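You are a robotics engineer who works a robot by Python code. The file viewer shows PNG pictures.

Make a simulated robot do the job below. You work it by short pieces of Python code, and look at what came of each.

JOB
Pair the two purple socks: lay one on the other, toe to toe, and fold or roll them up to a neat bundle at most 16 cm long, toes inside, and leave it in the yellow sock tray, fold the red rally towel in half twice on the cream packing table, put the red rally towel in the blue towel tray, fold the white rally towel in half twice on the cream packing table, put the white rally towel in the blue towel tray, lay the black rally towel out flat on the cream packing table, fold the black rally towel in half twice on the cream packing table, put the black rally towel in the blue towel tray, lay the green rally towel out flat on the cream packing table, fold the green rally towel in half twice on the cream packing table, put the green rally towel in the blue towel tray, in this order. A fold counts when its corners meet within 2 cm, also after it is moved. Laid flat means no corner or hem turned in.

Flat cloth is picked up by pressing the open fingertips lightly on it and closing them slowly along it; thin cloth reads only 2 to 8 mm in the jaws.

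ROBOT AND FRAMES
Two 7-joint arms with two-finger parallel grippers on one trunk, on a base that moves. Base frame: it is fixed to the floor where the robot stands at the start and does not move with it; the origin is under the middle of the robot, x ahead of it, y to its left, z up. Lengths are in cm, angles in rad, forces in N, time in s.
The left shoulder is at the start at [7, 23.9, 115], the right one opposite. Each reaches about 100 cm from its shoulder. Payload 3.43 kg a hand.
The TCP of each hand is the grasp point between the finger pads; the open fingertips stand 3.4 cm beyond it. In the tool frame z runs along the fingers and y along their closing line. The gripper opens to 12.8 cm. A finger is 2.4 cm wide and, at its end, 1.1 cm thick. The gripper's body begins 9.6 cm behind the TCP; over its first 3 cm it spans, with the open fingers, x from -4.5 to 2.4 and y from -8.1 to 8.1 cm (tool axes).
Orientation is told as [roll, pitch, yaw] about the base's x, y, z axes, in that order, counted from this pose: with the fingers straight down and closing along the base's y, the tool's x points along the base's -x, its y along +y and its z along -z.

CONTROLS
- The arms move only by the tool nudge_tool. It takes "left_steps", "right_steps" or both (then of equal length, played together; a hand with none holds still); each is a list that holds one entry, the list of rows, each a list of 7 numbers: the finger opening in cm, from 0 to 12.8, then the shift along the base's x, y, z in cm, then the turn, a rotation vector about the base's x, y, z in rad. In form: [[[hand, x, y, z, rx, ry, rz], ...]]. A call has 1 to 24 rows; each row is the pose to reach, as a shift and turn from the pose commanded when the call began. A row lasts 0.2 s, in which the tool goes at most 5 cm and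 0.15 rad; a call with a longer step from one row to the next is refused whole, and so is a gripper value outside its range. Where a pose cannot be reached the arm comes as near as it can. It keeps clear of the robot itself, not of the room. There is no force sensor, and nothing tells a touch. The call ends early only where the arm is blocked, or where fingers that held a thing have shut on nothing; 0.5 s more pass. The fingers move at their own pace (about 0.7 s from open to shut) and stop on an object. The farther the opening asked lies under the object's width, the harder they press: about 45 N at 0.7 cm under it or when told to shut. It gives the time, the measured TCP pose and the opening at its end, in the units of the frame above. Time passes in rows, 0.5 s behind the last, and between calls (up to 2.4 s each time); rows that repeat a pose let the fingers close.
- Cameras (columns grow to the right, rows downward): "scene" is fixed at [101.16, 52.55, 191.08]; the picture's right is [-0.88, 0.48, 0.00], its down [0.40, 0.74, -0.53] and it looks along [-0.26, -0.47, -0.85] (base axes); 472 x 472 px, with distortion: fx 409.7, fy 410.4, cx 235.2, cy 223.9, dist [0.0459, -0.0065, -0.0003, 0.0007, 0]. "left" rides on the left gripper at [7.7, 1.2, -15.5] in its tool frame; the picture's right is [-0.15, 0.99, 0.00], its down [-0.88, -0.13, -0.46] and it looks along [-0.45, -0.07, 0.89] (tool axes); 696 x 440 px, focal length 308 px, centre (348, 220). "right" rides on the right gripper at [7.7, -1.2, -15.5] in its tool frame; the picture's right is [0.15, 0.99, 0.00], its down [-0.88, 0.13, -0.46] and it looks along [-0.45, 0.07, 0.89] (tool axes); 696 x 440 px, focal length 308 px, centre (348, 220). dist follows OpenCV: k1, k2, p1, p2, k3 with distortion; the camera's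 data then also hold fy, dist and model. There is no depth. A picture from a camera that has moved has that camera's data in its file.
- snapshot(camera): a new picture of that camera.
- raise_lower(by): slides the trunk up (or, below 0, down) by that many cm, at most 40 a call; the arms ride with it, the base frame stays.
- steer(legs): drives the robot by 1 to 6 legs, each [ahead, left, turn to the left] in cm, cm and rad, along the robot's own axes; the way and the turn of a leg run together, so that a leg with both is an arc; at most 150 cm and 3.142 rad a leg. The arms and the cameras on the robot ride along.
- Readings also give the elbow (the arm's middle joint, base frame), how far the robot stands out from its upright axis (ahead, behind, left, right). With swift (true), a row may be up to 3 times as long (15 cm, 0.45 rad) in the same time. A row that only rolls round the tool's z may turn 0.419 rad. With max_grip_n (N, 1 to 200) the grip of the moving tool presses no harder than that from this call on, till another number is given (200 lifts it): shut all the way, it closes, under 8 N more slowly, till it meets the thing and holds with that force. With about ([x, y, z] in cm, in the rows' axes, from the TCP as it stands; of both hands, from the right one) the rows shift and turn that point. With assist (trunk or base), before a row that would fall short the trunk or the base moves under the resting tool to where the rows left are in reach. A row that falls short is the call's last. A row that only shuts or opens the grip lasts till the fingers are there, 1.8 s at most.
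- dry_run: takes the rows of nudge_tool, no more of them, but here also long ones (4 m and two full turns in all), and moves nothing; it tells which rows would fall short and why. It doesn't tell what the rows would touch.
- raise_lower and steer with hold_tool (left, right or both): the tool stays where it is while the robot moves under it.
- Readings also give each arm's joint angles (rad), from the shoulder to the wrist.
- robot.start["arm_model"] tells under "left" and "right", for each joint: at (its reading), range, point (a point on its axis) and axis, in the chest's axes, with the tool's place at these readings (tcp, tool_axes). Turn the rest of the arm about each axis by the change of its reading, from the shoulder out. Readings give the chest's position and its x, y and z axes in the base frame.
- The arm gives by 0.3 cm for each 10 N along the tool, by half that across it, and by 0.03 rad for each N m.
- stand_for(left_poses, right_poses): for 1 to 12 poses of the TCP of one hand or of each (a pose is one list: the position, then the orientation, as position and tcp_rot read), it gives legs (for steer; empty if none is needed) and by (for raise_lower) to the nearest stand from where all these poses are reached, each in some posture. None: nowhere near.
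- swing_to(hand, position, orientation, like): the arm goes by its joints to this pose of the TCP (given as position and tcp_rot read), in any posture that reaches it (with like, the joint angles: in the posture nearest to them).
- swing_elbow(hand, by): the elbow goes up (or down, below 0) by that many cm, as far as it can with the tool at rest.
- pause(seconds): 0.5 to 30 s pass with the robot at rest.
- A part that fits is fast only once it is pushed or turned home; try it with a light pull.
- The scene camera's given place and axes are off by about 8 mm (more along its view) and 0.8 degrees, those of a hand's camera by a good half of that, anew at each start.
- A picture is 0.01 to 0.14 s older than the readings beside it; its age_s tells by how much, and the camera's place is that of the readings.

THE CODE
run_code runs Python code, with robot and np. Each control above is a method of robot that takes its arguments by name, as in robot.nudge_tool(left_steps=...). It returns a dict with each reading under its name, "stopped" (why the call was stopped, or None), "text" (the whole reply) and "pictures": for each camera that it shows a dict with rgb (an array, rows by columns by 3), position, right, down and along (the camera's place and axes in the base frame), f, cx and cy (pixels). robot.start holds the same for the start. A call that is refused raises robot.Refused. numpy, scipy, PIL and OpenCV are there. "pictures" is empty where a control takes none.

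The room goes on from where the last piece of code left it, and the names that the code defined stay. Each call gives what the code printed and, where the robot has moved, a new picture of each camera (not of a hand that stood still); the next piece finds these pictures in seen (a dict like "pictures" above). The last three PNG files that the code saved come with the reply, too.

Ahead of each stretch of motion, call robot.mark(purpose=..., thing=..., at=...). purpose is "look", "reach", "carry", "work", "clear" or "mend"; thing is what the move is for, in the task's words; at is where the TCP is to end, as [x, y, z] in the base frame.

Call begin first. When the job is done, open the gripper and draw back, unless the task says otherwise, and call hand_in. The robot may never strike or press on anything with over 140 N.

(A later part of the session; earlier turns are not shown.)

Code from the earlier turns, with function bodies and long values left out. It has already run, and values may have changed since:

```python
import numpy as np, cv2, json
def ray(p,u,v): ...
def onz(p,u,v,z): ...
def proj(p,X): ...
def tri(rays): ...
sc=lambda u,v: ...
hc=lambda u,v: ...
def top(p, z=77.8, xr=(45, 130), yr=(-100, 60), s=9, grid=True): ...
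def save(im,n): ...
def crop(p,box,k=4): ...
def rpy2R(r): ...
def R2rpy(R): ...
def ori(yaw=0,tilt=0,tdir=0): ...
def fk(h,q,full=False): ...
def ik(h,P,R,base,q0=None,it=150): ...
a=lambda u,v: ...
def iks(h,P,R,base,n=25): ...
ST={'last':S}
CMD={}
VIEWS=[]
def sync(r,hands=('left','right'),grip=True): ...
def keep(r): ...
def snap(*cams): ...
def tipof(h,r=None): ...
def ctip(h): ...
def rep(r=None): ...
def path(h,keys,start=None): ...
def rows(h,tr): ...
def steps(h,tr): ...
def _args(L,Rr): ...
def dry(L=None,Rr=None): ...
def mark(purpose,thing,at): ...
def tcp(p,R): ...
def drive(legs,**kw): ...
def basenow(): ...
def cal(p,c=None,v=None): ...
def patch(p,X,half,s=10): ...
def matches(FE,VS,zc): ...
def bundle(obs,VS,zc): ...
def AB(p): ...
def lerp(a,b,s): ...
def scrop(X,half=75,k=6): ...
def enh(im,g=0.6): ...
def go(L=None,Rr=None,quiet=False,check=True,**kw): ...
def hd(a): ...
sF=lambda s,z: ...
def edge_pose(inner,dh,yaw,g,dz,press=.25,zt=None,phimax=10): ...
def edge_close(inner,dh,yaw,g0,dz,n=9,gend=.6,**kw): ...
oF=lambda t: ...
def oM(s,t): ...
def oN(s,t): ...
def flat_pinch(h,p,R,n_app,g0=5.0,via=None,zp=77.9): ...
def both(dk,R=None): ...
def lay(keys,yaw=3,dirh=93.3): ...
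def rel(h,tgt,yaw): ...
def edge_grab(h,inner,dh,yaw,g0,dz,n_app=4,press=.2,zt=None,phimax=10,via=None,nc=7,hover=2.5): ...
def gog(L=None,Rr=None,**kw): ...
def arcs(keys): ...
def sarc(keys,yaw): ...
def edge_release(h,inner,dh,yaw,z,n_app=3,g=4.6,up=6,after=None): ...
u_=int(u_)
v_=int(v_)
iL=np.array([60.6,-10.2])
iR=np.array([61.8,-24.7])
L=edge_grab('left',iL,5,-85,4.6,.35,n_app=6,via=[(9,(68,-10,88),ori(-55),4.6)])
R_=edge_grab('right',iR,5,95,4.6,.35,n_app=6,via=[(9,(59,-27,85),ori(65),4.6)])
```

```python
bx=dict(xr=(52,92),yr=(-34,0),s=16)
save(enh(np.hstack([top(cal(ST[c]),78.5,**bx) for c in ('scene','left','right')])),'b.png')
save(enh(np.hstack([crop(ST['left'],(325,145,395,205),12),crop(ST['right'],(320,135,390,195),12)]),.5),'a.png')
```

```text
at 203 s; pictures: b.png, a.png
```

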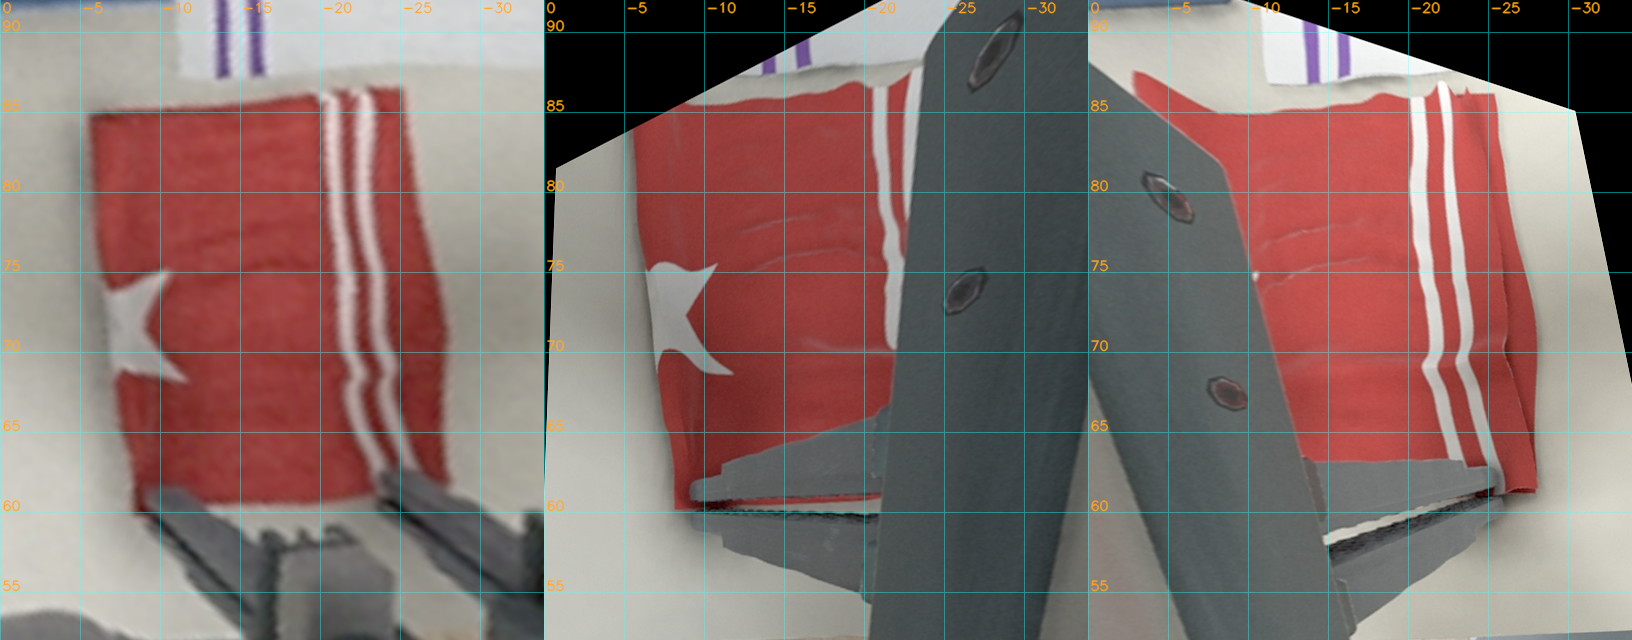

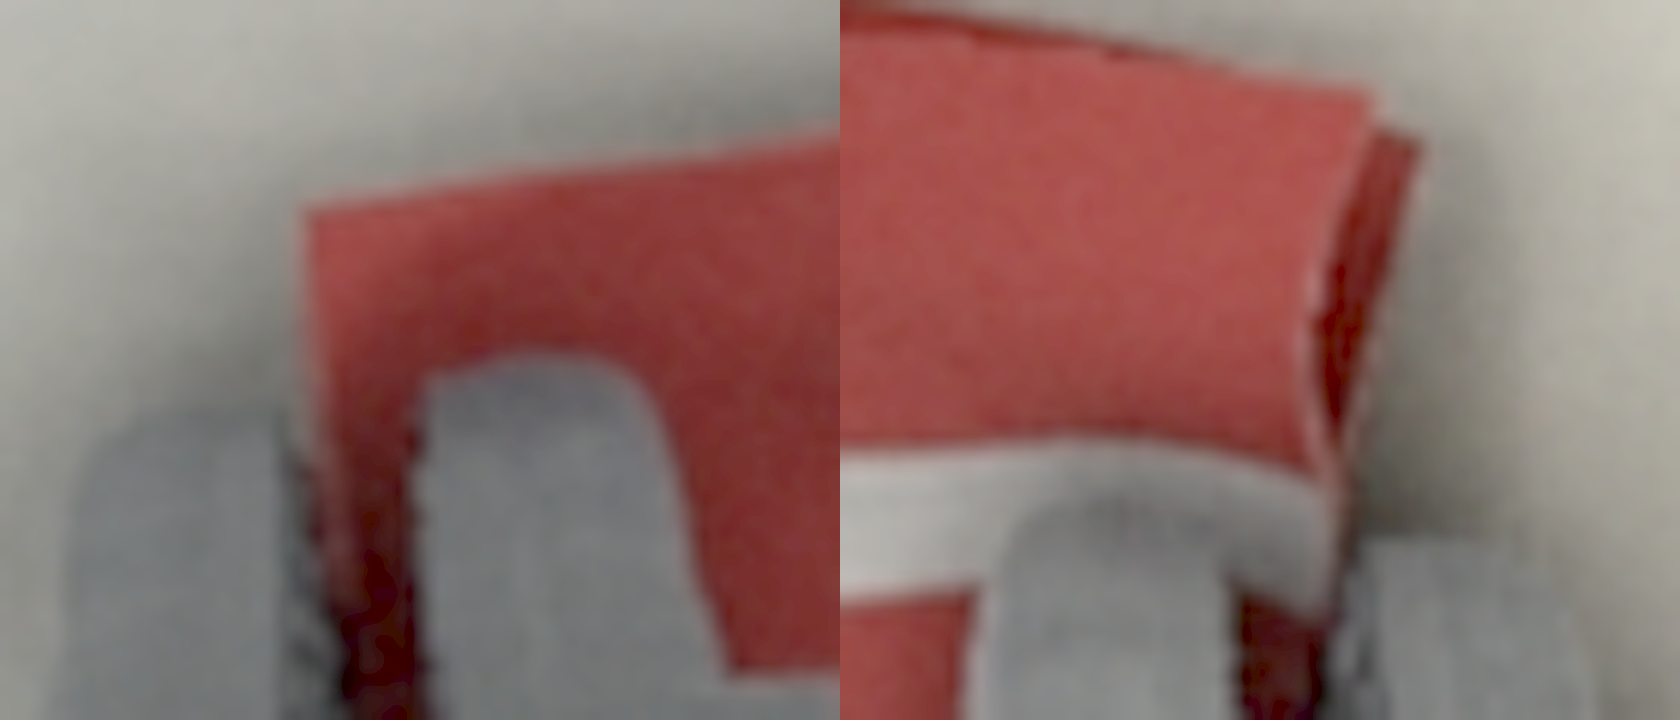

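```python
mark('mend','red rally towel, near edge',tcp((*iR,78),ori(95)))
def regrab(h,inner,yaw,back,dz,press,g0=4.6,dh=5):
    p=ctip(h);d=np.r_[hd(dh),0]
    p0,R0_,_=edge_pose(inner,dh,yaw,g0,dz,press=press)
    tr=path(h,[(4,p-d*back+[0,0,.35],None,None),(2,p-d*back+[0,0,1.0],None,2.5),(3,p0+[0,0,1.6],R0_,g0),(3,p0,None,None)])
    return tr
L=regrab('left',iL,-85,2.8,.22,.33);R_=regrab('right',iR,95,2.8,.22,.33)
go(L,R_)
snap('left','right');a0=np.hstack([crop(ST['left'],(250,110,470,250),4),crop(ST['right'],(250,110,470,250),4)])
bx=dict(xr=(52,92),yr=(-34,0),s=16)
save(enh(np.hstack([a0]),.6),'a.png')
snap('scene');save(enh(np.hstack([top(cal(ST[c]),78.5,**bx) for c in ('scene','left','right')])),'b.png')
```

```text
Traceback (most recent call last):
  File "code57", line 9, in <module>
    go(L,R_)
    ~~^^^^^^
  File "code19", line 10, in go
    if 'every row is in reach' not in d['text']: raise RuntimeError('dry: '+d['text'])
                                                 ^^^^^^^^^^^^^^^^^^^^^^^^^^^^^^^^^^^^^
RuntimeError: dry: left hand would fall short: row 3, 4, 5, 6 (row 3: joint 4 at its end (1 is at the shoulder); short by 0.6 cm and 0.0 rad; another posture of the arm reaches the last pose; with assist the robot looks for a place from which the rows are in reach)
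at 203 s; pictures: scene
```

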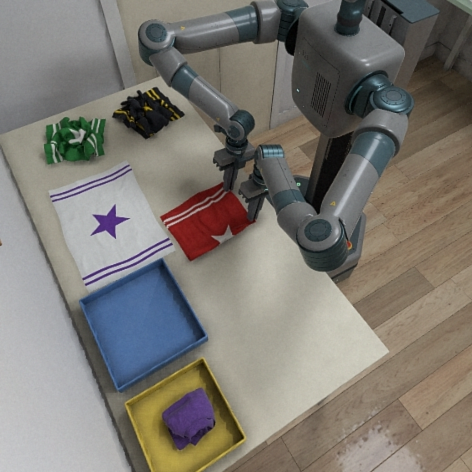

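```python
def regrab(h,inner,yaw,back,dz,press,g0=4.6,dh=5):
    p=ctip(h);d=np.r_[hd(dh),0]
    p0,R0_,_=edge_pose(inner,dh,yaw,g0,dz,press=press)
    return path(h,[(4,p-d*back+[0,0,.3],ori(yaw,2,dh),None),(2,p-d*back+[0,0,1.0],None,2.5),(3,p0+[0,0,1.6],R0_,g0),(3,p0,None,None)])
L=regrab('left',iL,-85,2.8,.22,.33);R_=regrab('right',iR,95,2.8,.22,.33)
go(L,R_)
snap();a0=np.hstack([crop(ST['left'],(250,110,470,250),4),crop(ST['right'],(250,110,470,250),4)])
save(enh(a0,.6),'a.png')
save(enh(np.hstack([top(cal(ST[c]),78.5,**bx) for c in ('scene','left','right')])),'b.png')
```

```text
t 205.7 stopped None base [18.74, -25.32, -0.004] chest z 115.36
  left tip [ 58.39 -10.35  78.13] err [0.09 0.05 0.33] [-0.     0.004  0.002] grip 4.56 q [ 1.53  0.65 -1.89  2.43  1.25 -1.38  0.34] elb [61.8, 22.1, 112.9]
  right tip [ 59.51 -24.86  78.12] err [0.   0.05 0.32] [-0.002  0.    -0.003] grip 4.59 q [ 1.64  0.2  -1.96  2.19  1.36 -1.24  0.35] elb [68.2, -55.0, 117.1]
at 206 s; pictures: scene, right, left, a.png, b.png
```

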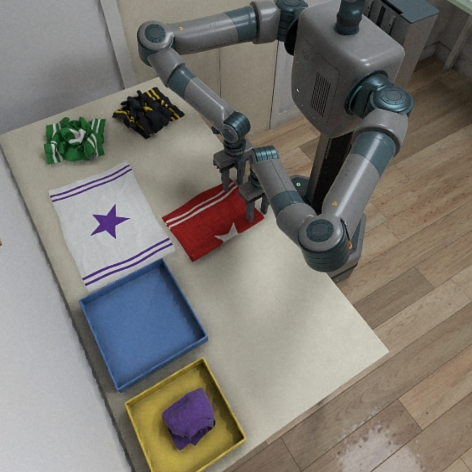

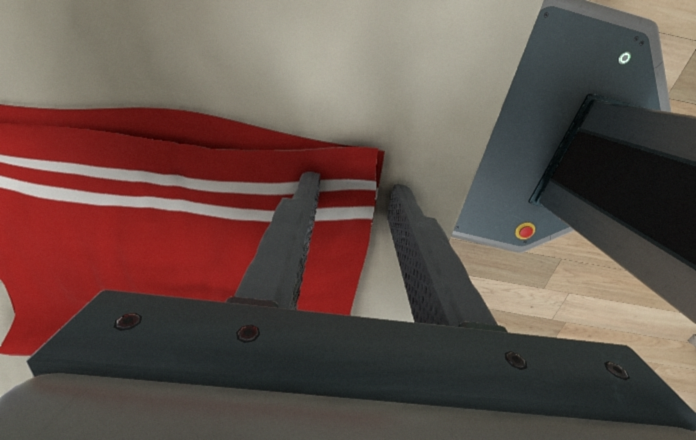

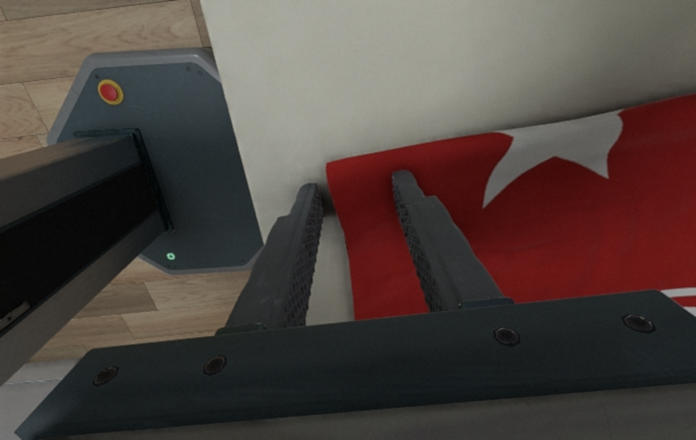

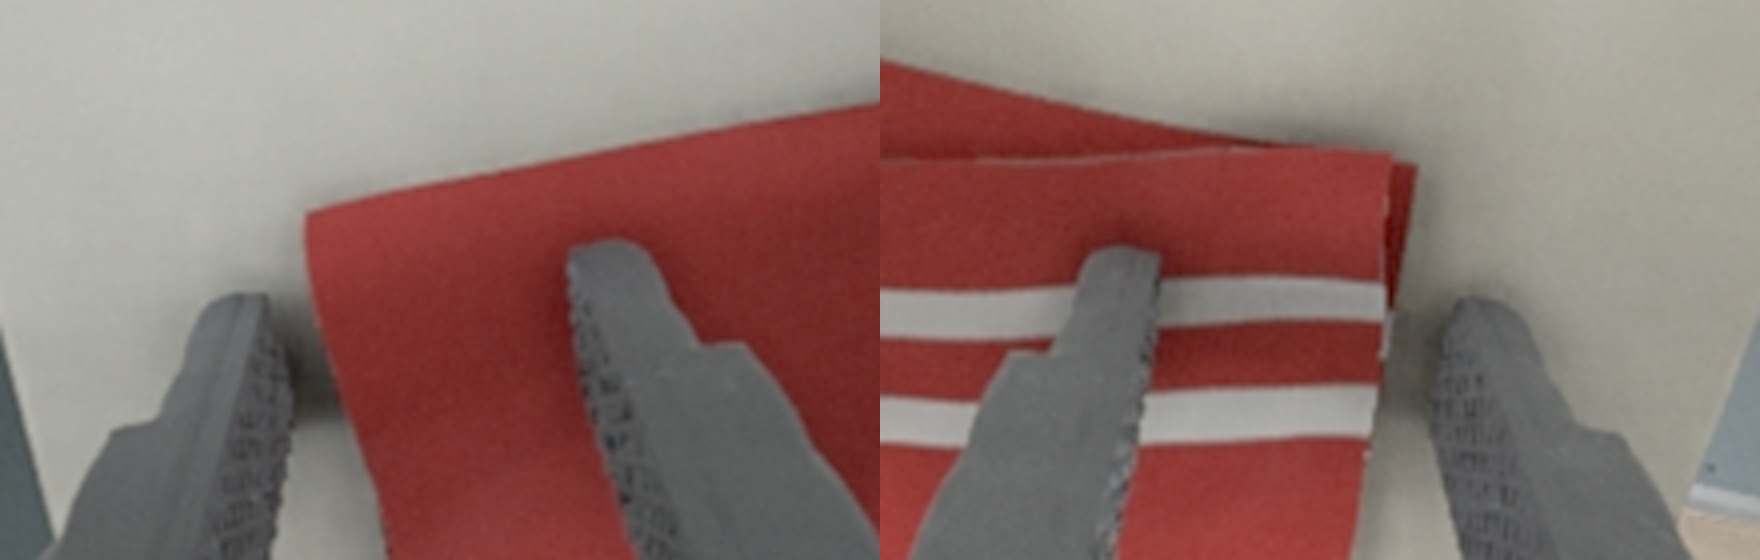

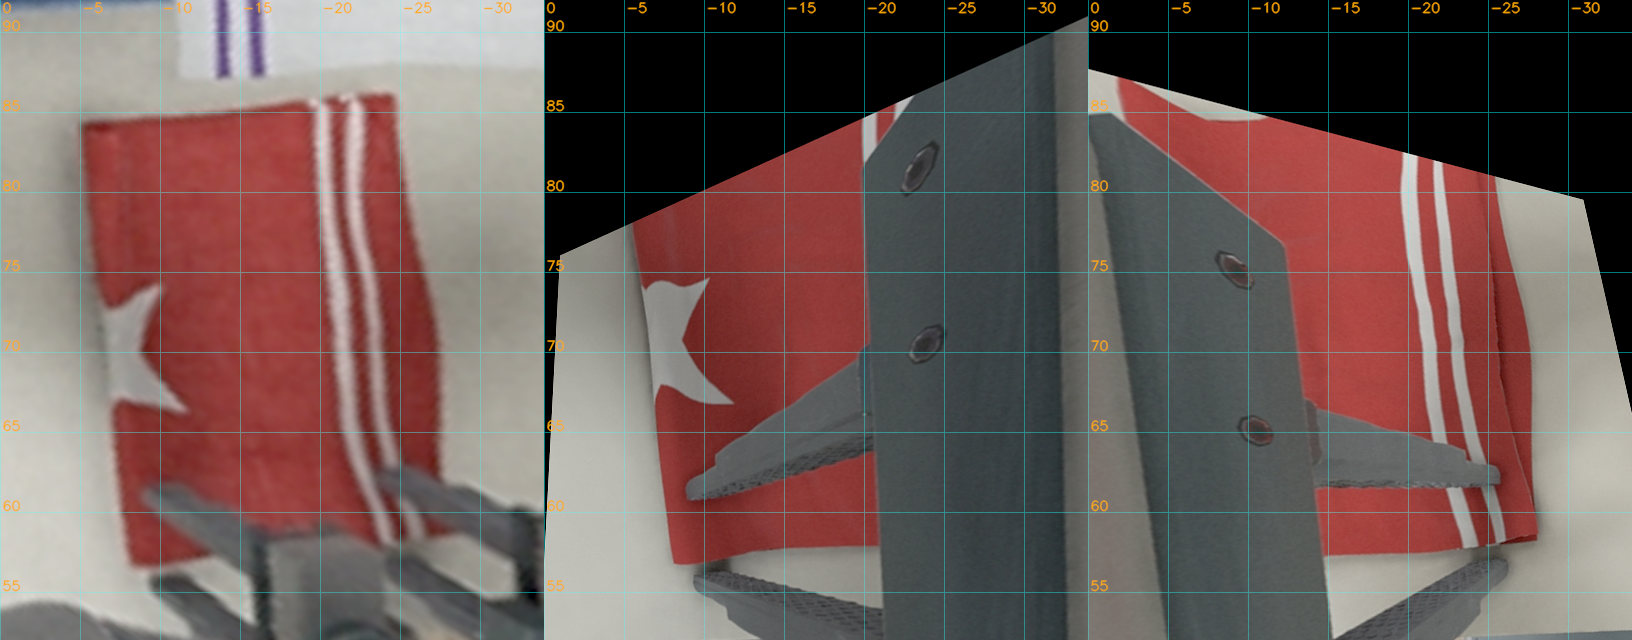

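```python
def closing(inner,dh,yaw,g0,g1,dz,n,press=.33,**kw): return [edge_pose(inner,dh,yaw,g,dz,press=press,**kw) for g in np.linspace(g0,g1,n+1)[1:]]
go(closing(iL,5,-85,4.6,2.2,.17,5),closing(iR,5,95,4.6,2.2,.17,5),max_grip_n=25)
snap('left','right');a0=np.hstack([crop(ST['left'],(250,110,470,250),4),crop(ST['right'],(250,110,470,250),4)])
save(enh(a0,.6),'a.png')
```

```text
t 207.0 stopped None base [18.73, -25.32, -0.004] chest z 115.31
  left tip [ 59.42 -10.35  78.12] err [-0.08 -0.06  0.34] [-0.     0.     0.002] grip 2.04 q [ 1.53  0.65 -1.89  2.4   1.24 -1.38  0.31] elb [61.8, 22.2, 113.0]
  right tip [ 60.61 -24.75  78.12] err [-0.1   0.04  0.34] [ 0.002 -0.    -0.   ] grip 2.04 q [ 1.64  0.21 -1.96  2.17  1.36 -1.24  0.33] elb [68.2, -55.3, 117.1]
at 207 s; pictures: scene, right, left, a.png
```

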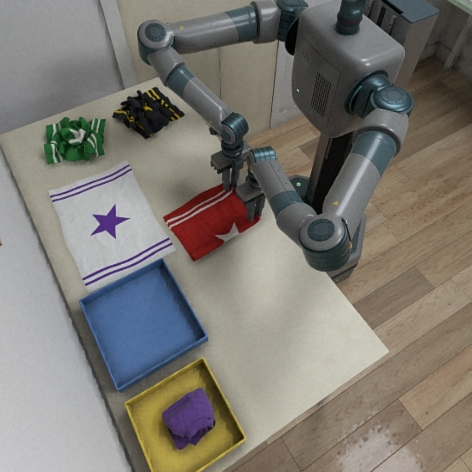

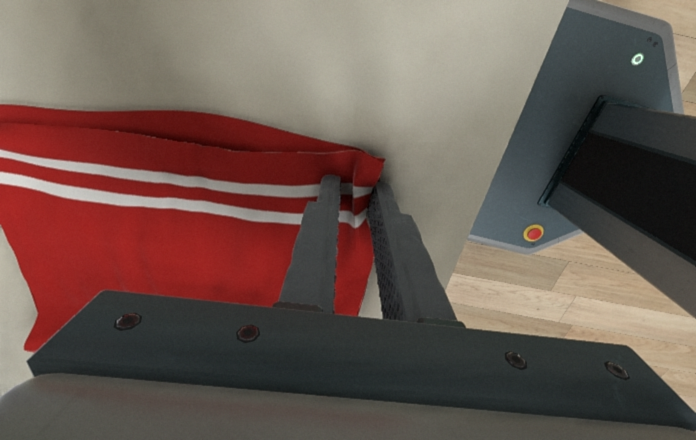

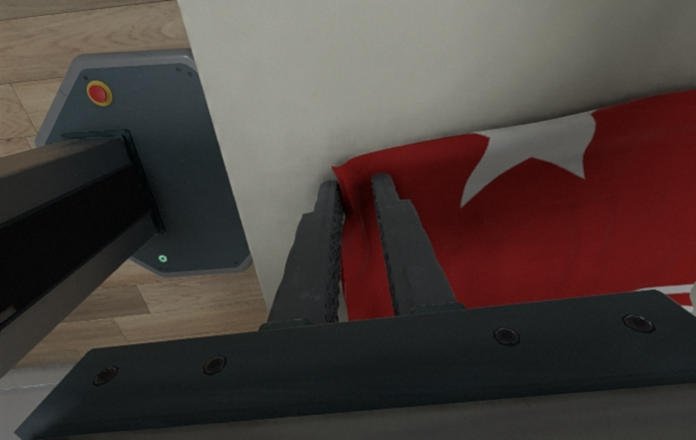

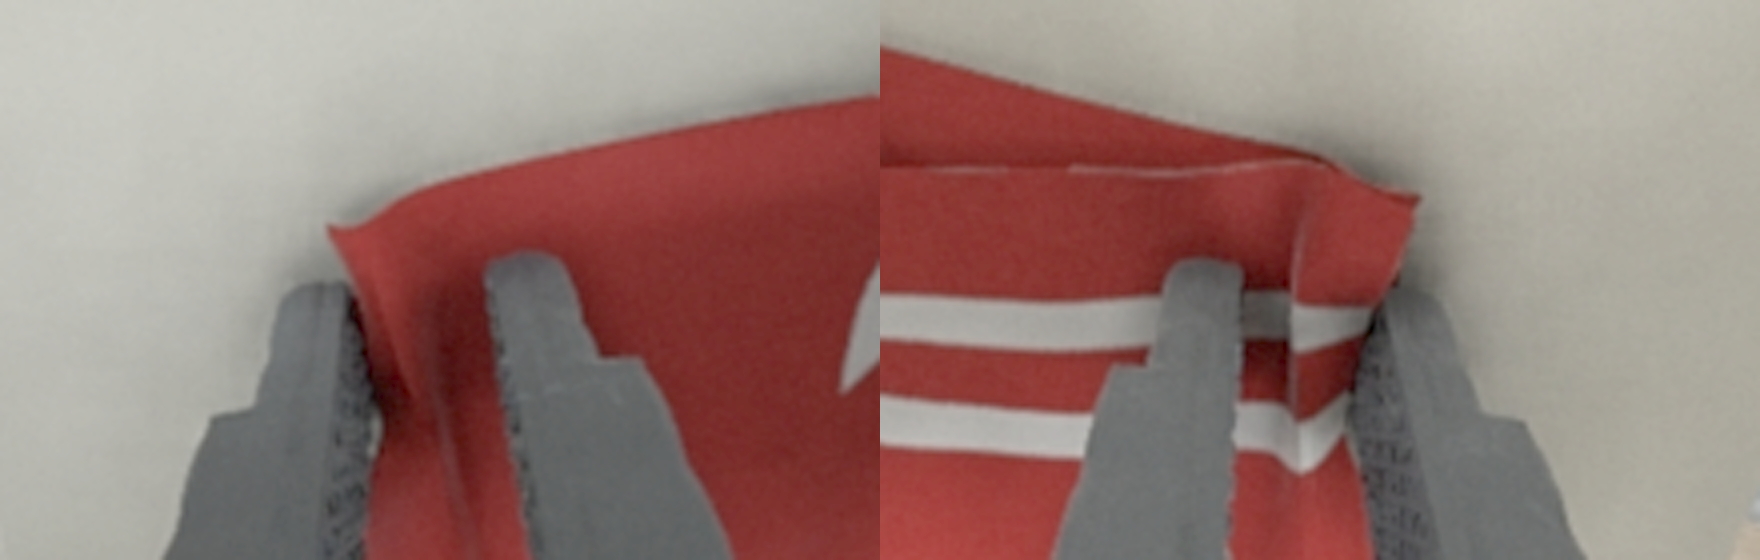

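```python
def shut(tr): p,R,_=tr[-1];return tr+[(p,R,0.0)]*2
go(shut(closing(iL,5,-85,2.2,.5,.17,3)),shut(closing(iR,5,95,2.2,.5,.17,3)),max_grip_n=20)
if min(ST['last']['left_grip_width'],ST['last']['right_grip_width'])>.25:
    mark('work','red rally towel: second fold',tcp((67,-24.5,79.5),ori(95)))
    ud=np.r_[hd(5),0]
    def keysH(keys,base):
        return [path(h,[(n,(*(base[h][:2]+ud[:2]*s),z),ori(y),None) for n,s,z in keys]) for h,y in (('left',-85),('right',95))]
    B0={h:ctip(h) for h in CMD}
    L,R_=keysH([(4,1.5,83),(5,4.5,95),(5,3.5,104.3),(2,3.5,104.3)],B0)
    go(L,R_)
    snap()
    save(enh(np.hstack([crop(ST['left'],(290,70,430,210),6),crop(ST['right'],(290,70,430,210),6)])),'a.png')
    save(enh(scrop((64,-17,90),60,8)),'b.png')
```

```text
t 208.9 stopped None base [18.73, -25.32, -0.004] chest z 115.31
  left tip [ 60.28 -10.28  78.17] err [-0.05 -0.04  0.36] [-0.005  0.004 -0.003] grip 0.42 q [ 1.53  0.66 -1.9   2.42  1.18 -1.39  0.34] elb [61.8, 22.2, 112.9]
  right tip [ 61.31 -24.68  78.16] err [-0.22  0.03  0.35] [0.002 0.005 0.002] grip 0.96 q [ 1.65  0.2  -1.97  2.18  1.3  -1.25  0.36] elb [68.2, -55.0, 117.3]
t 213.2 stopped None base [18.73, -25.32, -0.004] chest z 115.24
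  left tip [ 63.83  -9.91 104.26] err [ 0.    0.03 -0.04] [-0.005  0.002 -0.003] grip 0.39 q [ 1.99  0.7  -1.59  2.19  1.98 -1.58  0.01] elb [57.9, 23.5, 129.6]
  right tip [ 65.   -24.38 104.25] err [-0.04  0.04 -0.05] [0.    0.    0.002] grip 0.9 q [ 2.02  0.28 -1.63  1.96  1.99 -1.48 -0.03] elb [63.7, -58.2, 133.2]
at 215 s; pictures: scene, right, left, a.png, b.png
```

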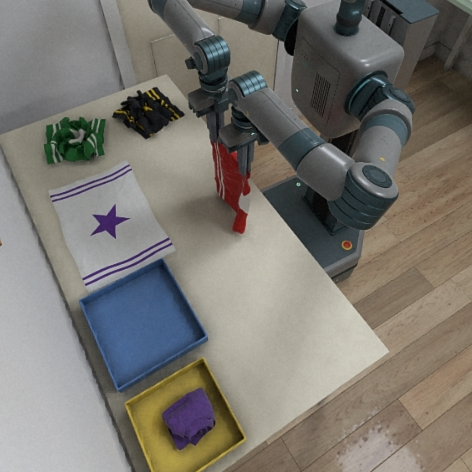

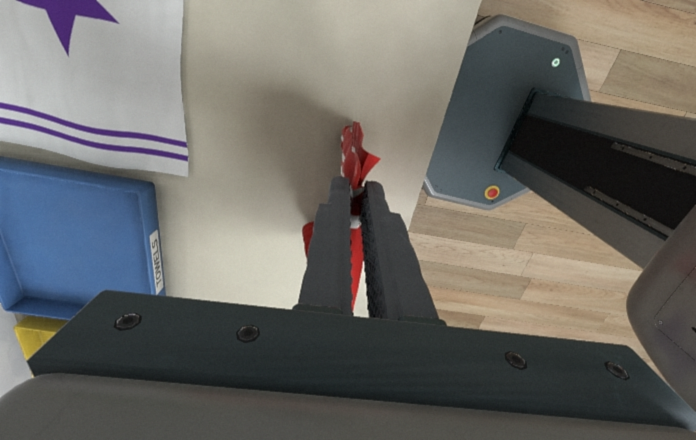

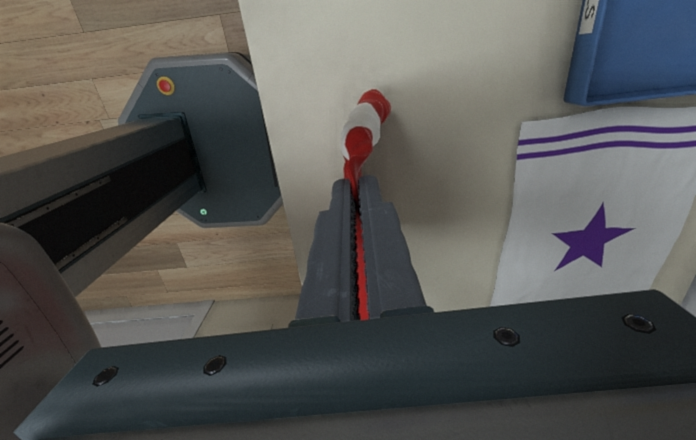

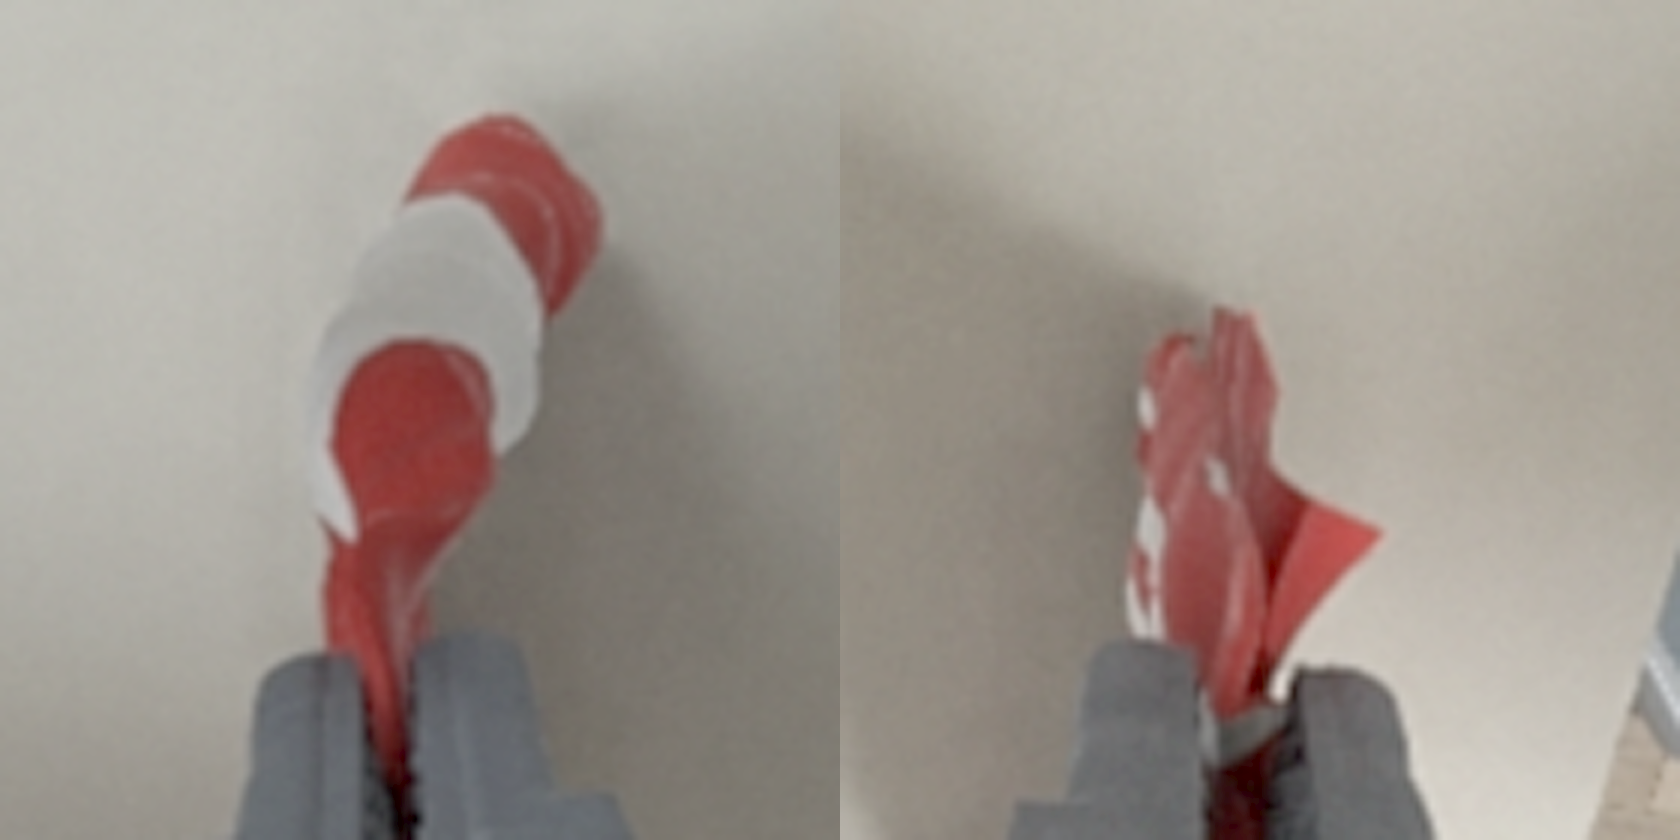

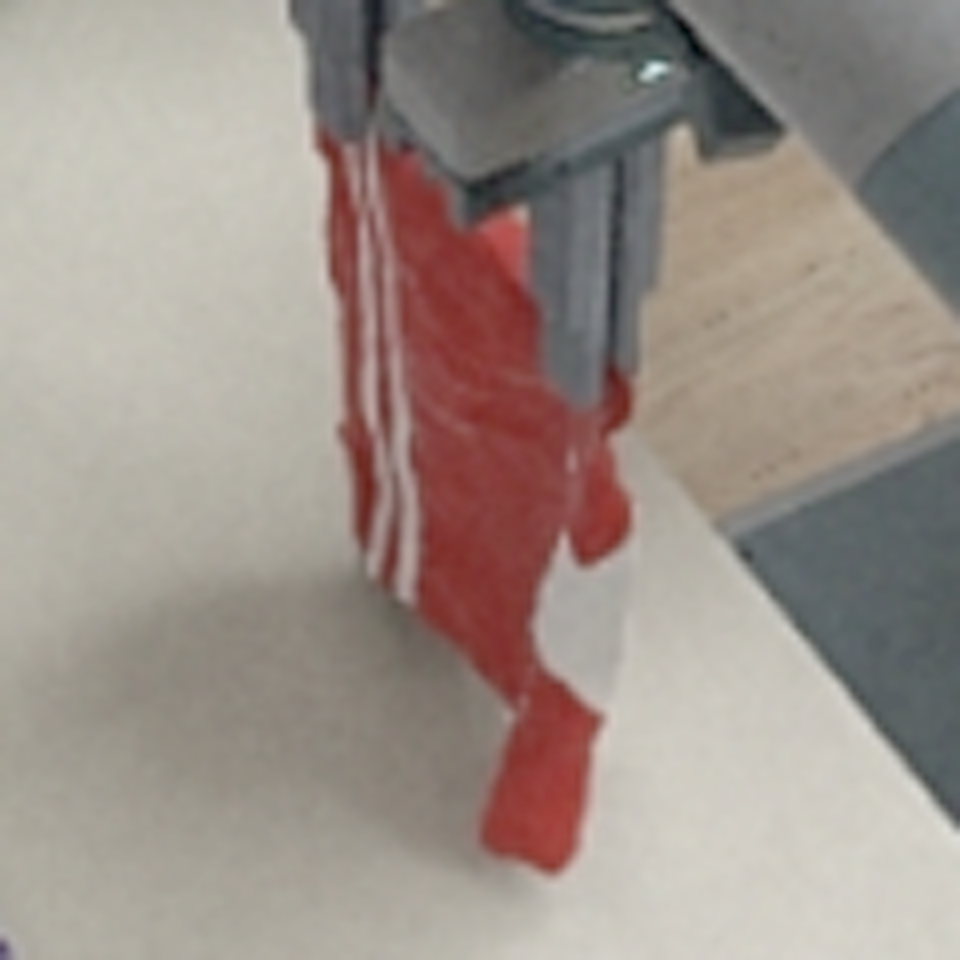

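```python
L,R_=keysH([(2,6.0,103.9),(3,10.5,101.0),(4,17,94.5),(4,24.5,87.5),(3,21,86.3),(4,13,87.2),(3,8.5,84)],B0)
go(L,R_)
snap()
bx=dict(xr=(54,88),yr=(-34,0),s=17)
save(enh(np.hstack([top(cal(ST[c]),78.4,**bx) for c in ('scene','left','right')])),'b.png')
save(enh(np.hstack([crop(ST['left'],(250,90,490,270),4),crop(ST['right'],(230,90,470,270),4)]),.6),'a.png')
```

```text
t 220.0 stopped None base [18.73, -25.32, -0.004] chest z 114.83
  left tip [68.79 -9.46 83.91] err [-0.02  0.04 -0.09] [-0.005  0.002 -0.001] grip 0.39 q [ 1.67  0.68 -1.8   2.14  1.54 -1.38 -0.03] elb [61.2, 23.0, 117.5]
  right tip [ 69.95 -23.98  83.92] err [-0.07  0.   -0.08] [0.    0.    0.002] grip 0.9 q [ 1.72  0.24 -1.86  1.89  1.63 -1.29 -0.04] elb [67.7, -56.6, 120.4]
at 220 s; pictures: scene, right, left, b.png, a.png
```

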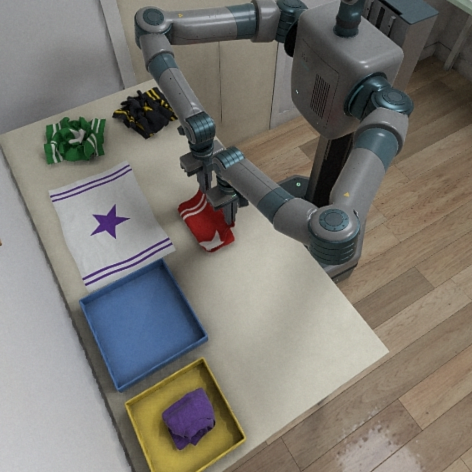

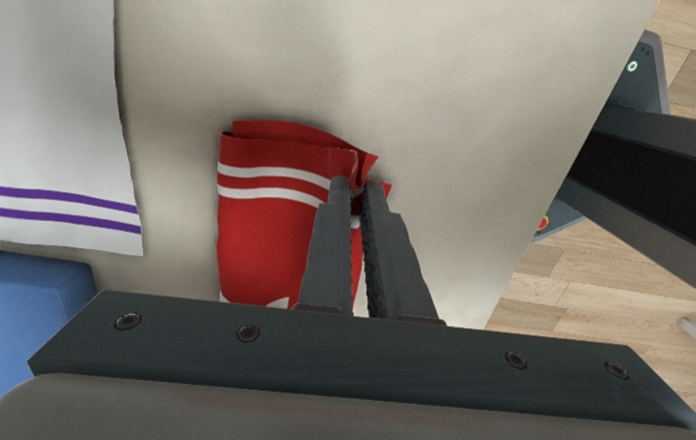

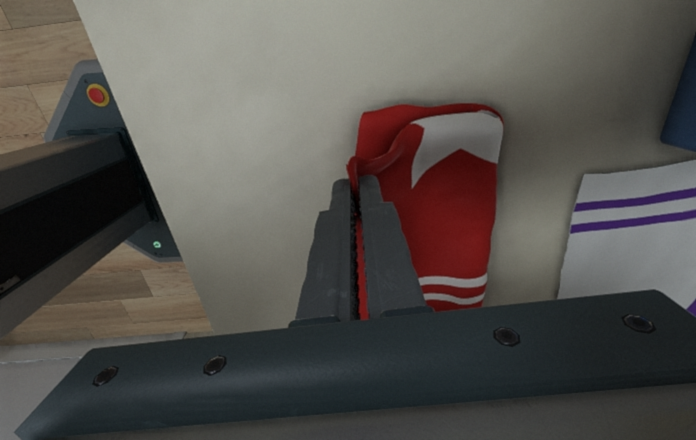

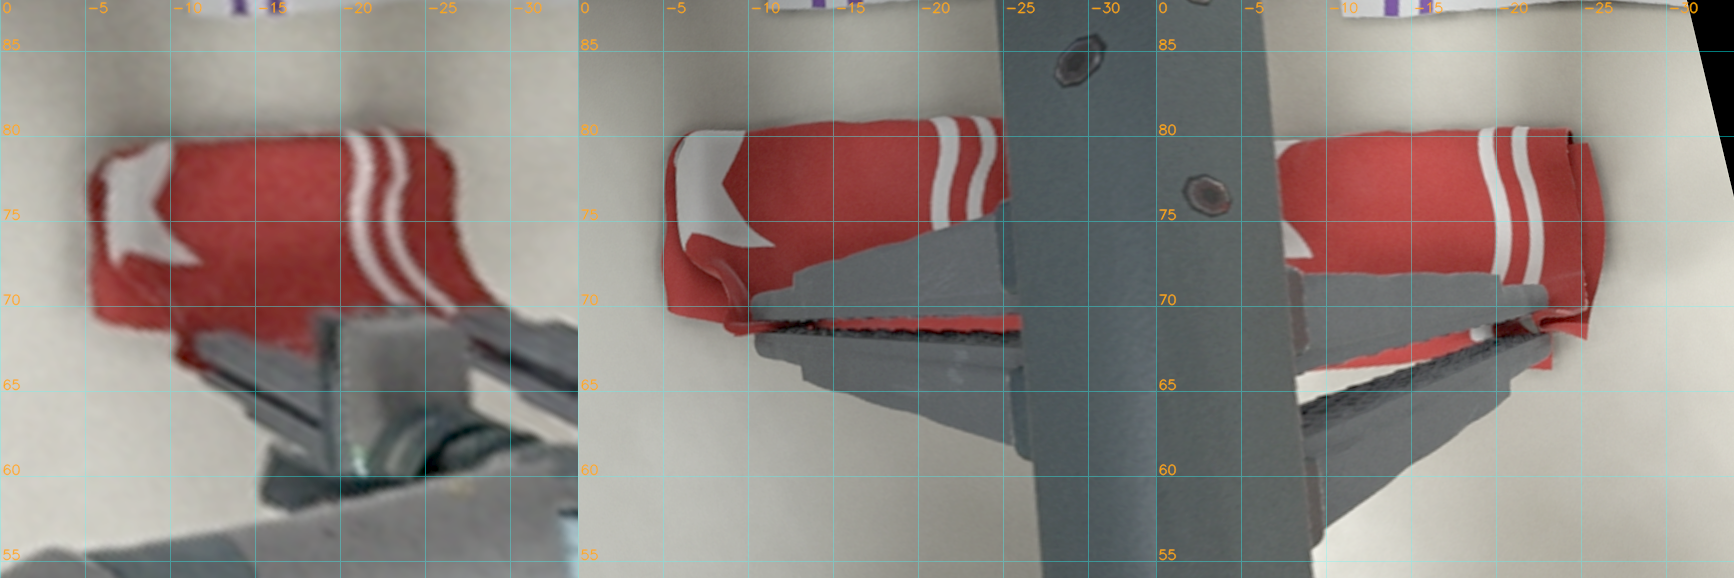

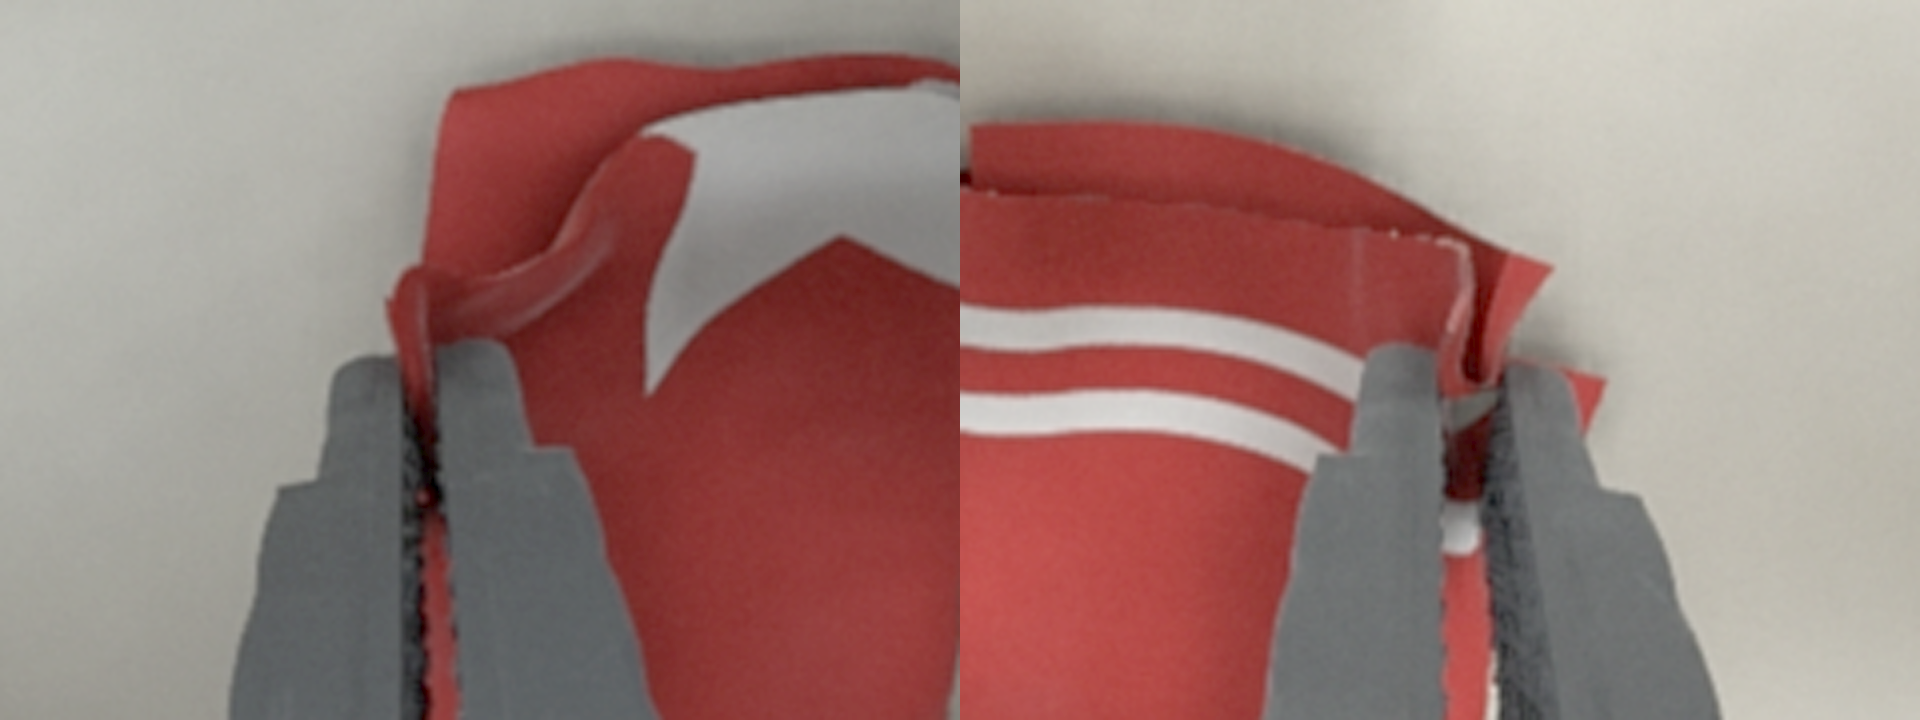

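```python
def V(c,t): return cal([v for v in VIEWS if v['cam']==c and v['t']==t][-1])
def sc_px(X,half,k,uv,p=None):
    u,v=proj(p or cal(ST['scene']),X);u=int(np.clip(u,half,472-half));v=int(np.clip(v,half,472-half))
    return (u-half+(uv[0]+.5)/k-.5,v-half+(uv[1]+.5)/k-.5)
s_=V('scene',213.2)
print('open corner',tri([ray(s_,*sc_px((64,-17,90),60,8,(357,560))),ray(V('right',213.2),347,125)]))
print('tube end',tri([ray(s_,*sc_px((64,-17,90),60,8,(520,865))),ray(V('left',213.2),373,90)]))
print('now L',tri([ray(cal(ST['left']),363.5,113),ray(cal(ST['scene']),*proj(cal(ST['scene']),(69.3,-5.5,78.4)))]))
save(enh(np.hstack([crop(ST['right'],(335,135,415,235),9),cv2.resize(scrop((72,-15,80),36,12),(900,900))]),.55),'a.png')
```

```text
open corner (array([ 65.80801413, -24.18704171,  78.41761563]), [0.54, 0.54])
tube end (array([67.4809976 , -6.29623138, 79.96640737]), [0.78, 0.78])
now L (array([69.66921099, -5.10164987, 79.36937165]), [0.14, 0.14])
at 220 s; pictures: a.png
```

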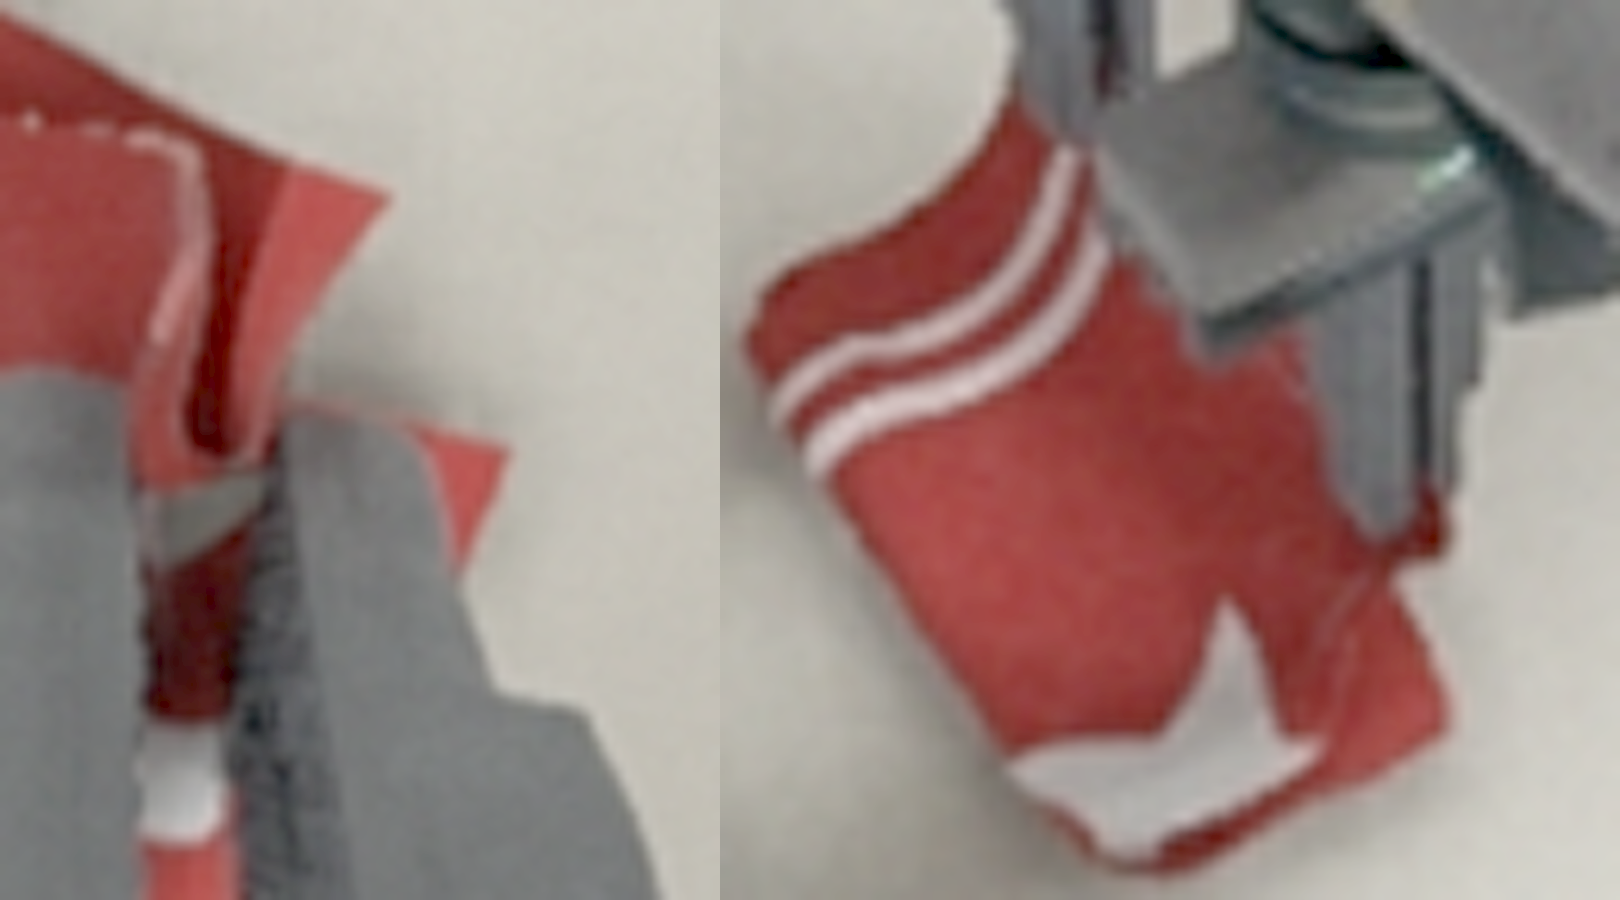

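```python
L=path('left',[(5,(73.6,-7.6,84.3),ori(-98),None),(4,(72.9,-7.5,81.3),ori(-100),None)])
R_=path('right',[(5,(70.6,-21.0,84.0),ori(82),None),(4,(69.3,-20.9,81.3),ori(80),None)])
go(L,R_)
snap()
save(enh(np.hstack([top(cal(ST[c]),78.8,**bx) for c in ('scene','left','right')])),'b.png')
save(enh(np.hstack([crop(ST['left'],(270,90,510,270),4),crop(ST['right'],(210,90,450,270),4)]),.6),'a.png')
```

```text
t 222.2 stopped None base [18.73, -25.32, -0.004] chest z 114.83
  left tip [72.87 -7.47 81.25] err [-0.01  0.04 -0.05] [-0.002  0.004 -0.002] grip 0.39 q [ 1.61  0.7  -1.81  2.    1.51 -1.36 -0.43] elb [61.0, 23.5, 115.6]
  right tip [ 69.21 -20.89  81.19] err [-0.08  0.02 -0.11] [-0.002  0.002  0.004] grip 0.9 q [ 1.68  0.16 -1.87  1.84  1.59 -1.27  0.26] elb [68.3, -53.3, 118.4]
at 222 s; pictures: scene, right, left, b.png, a.png
```

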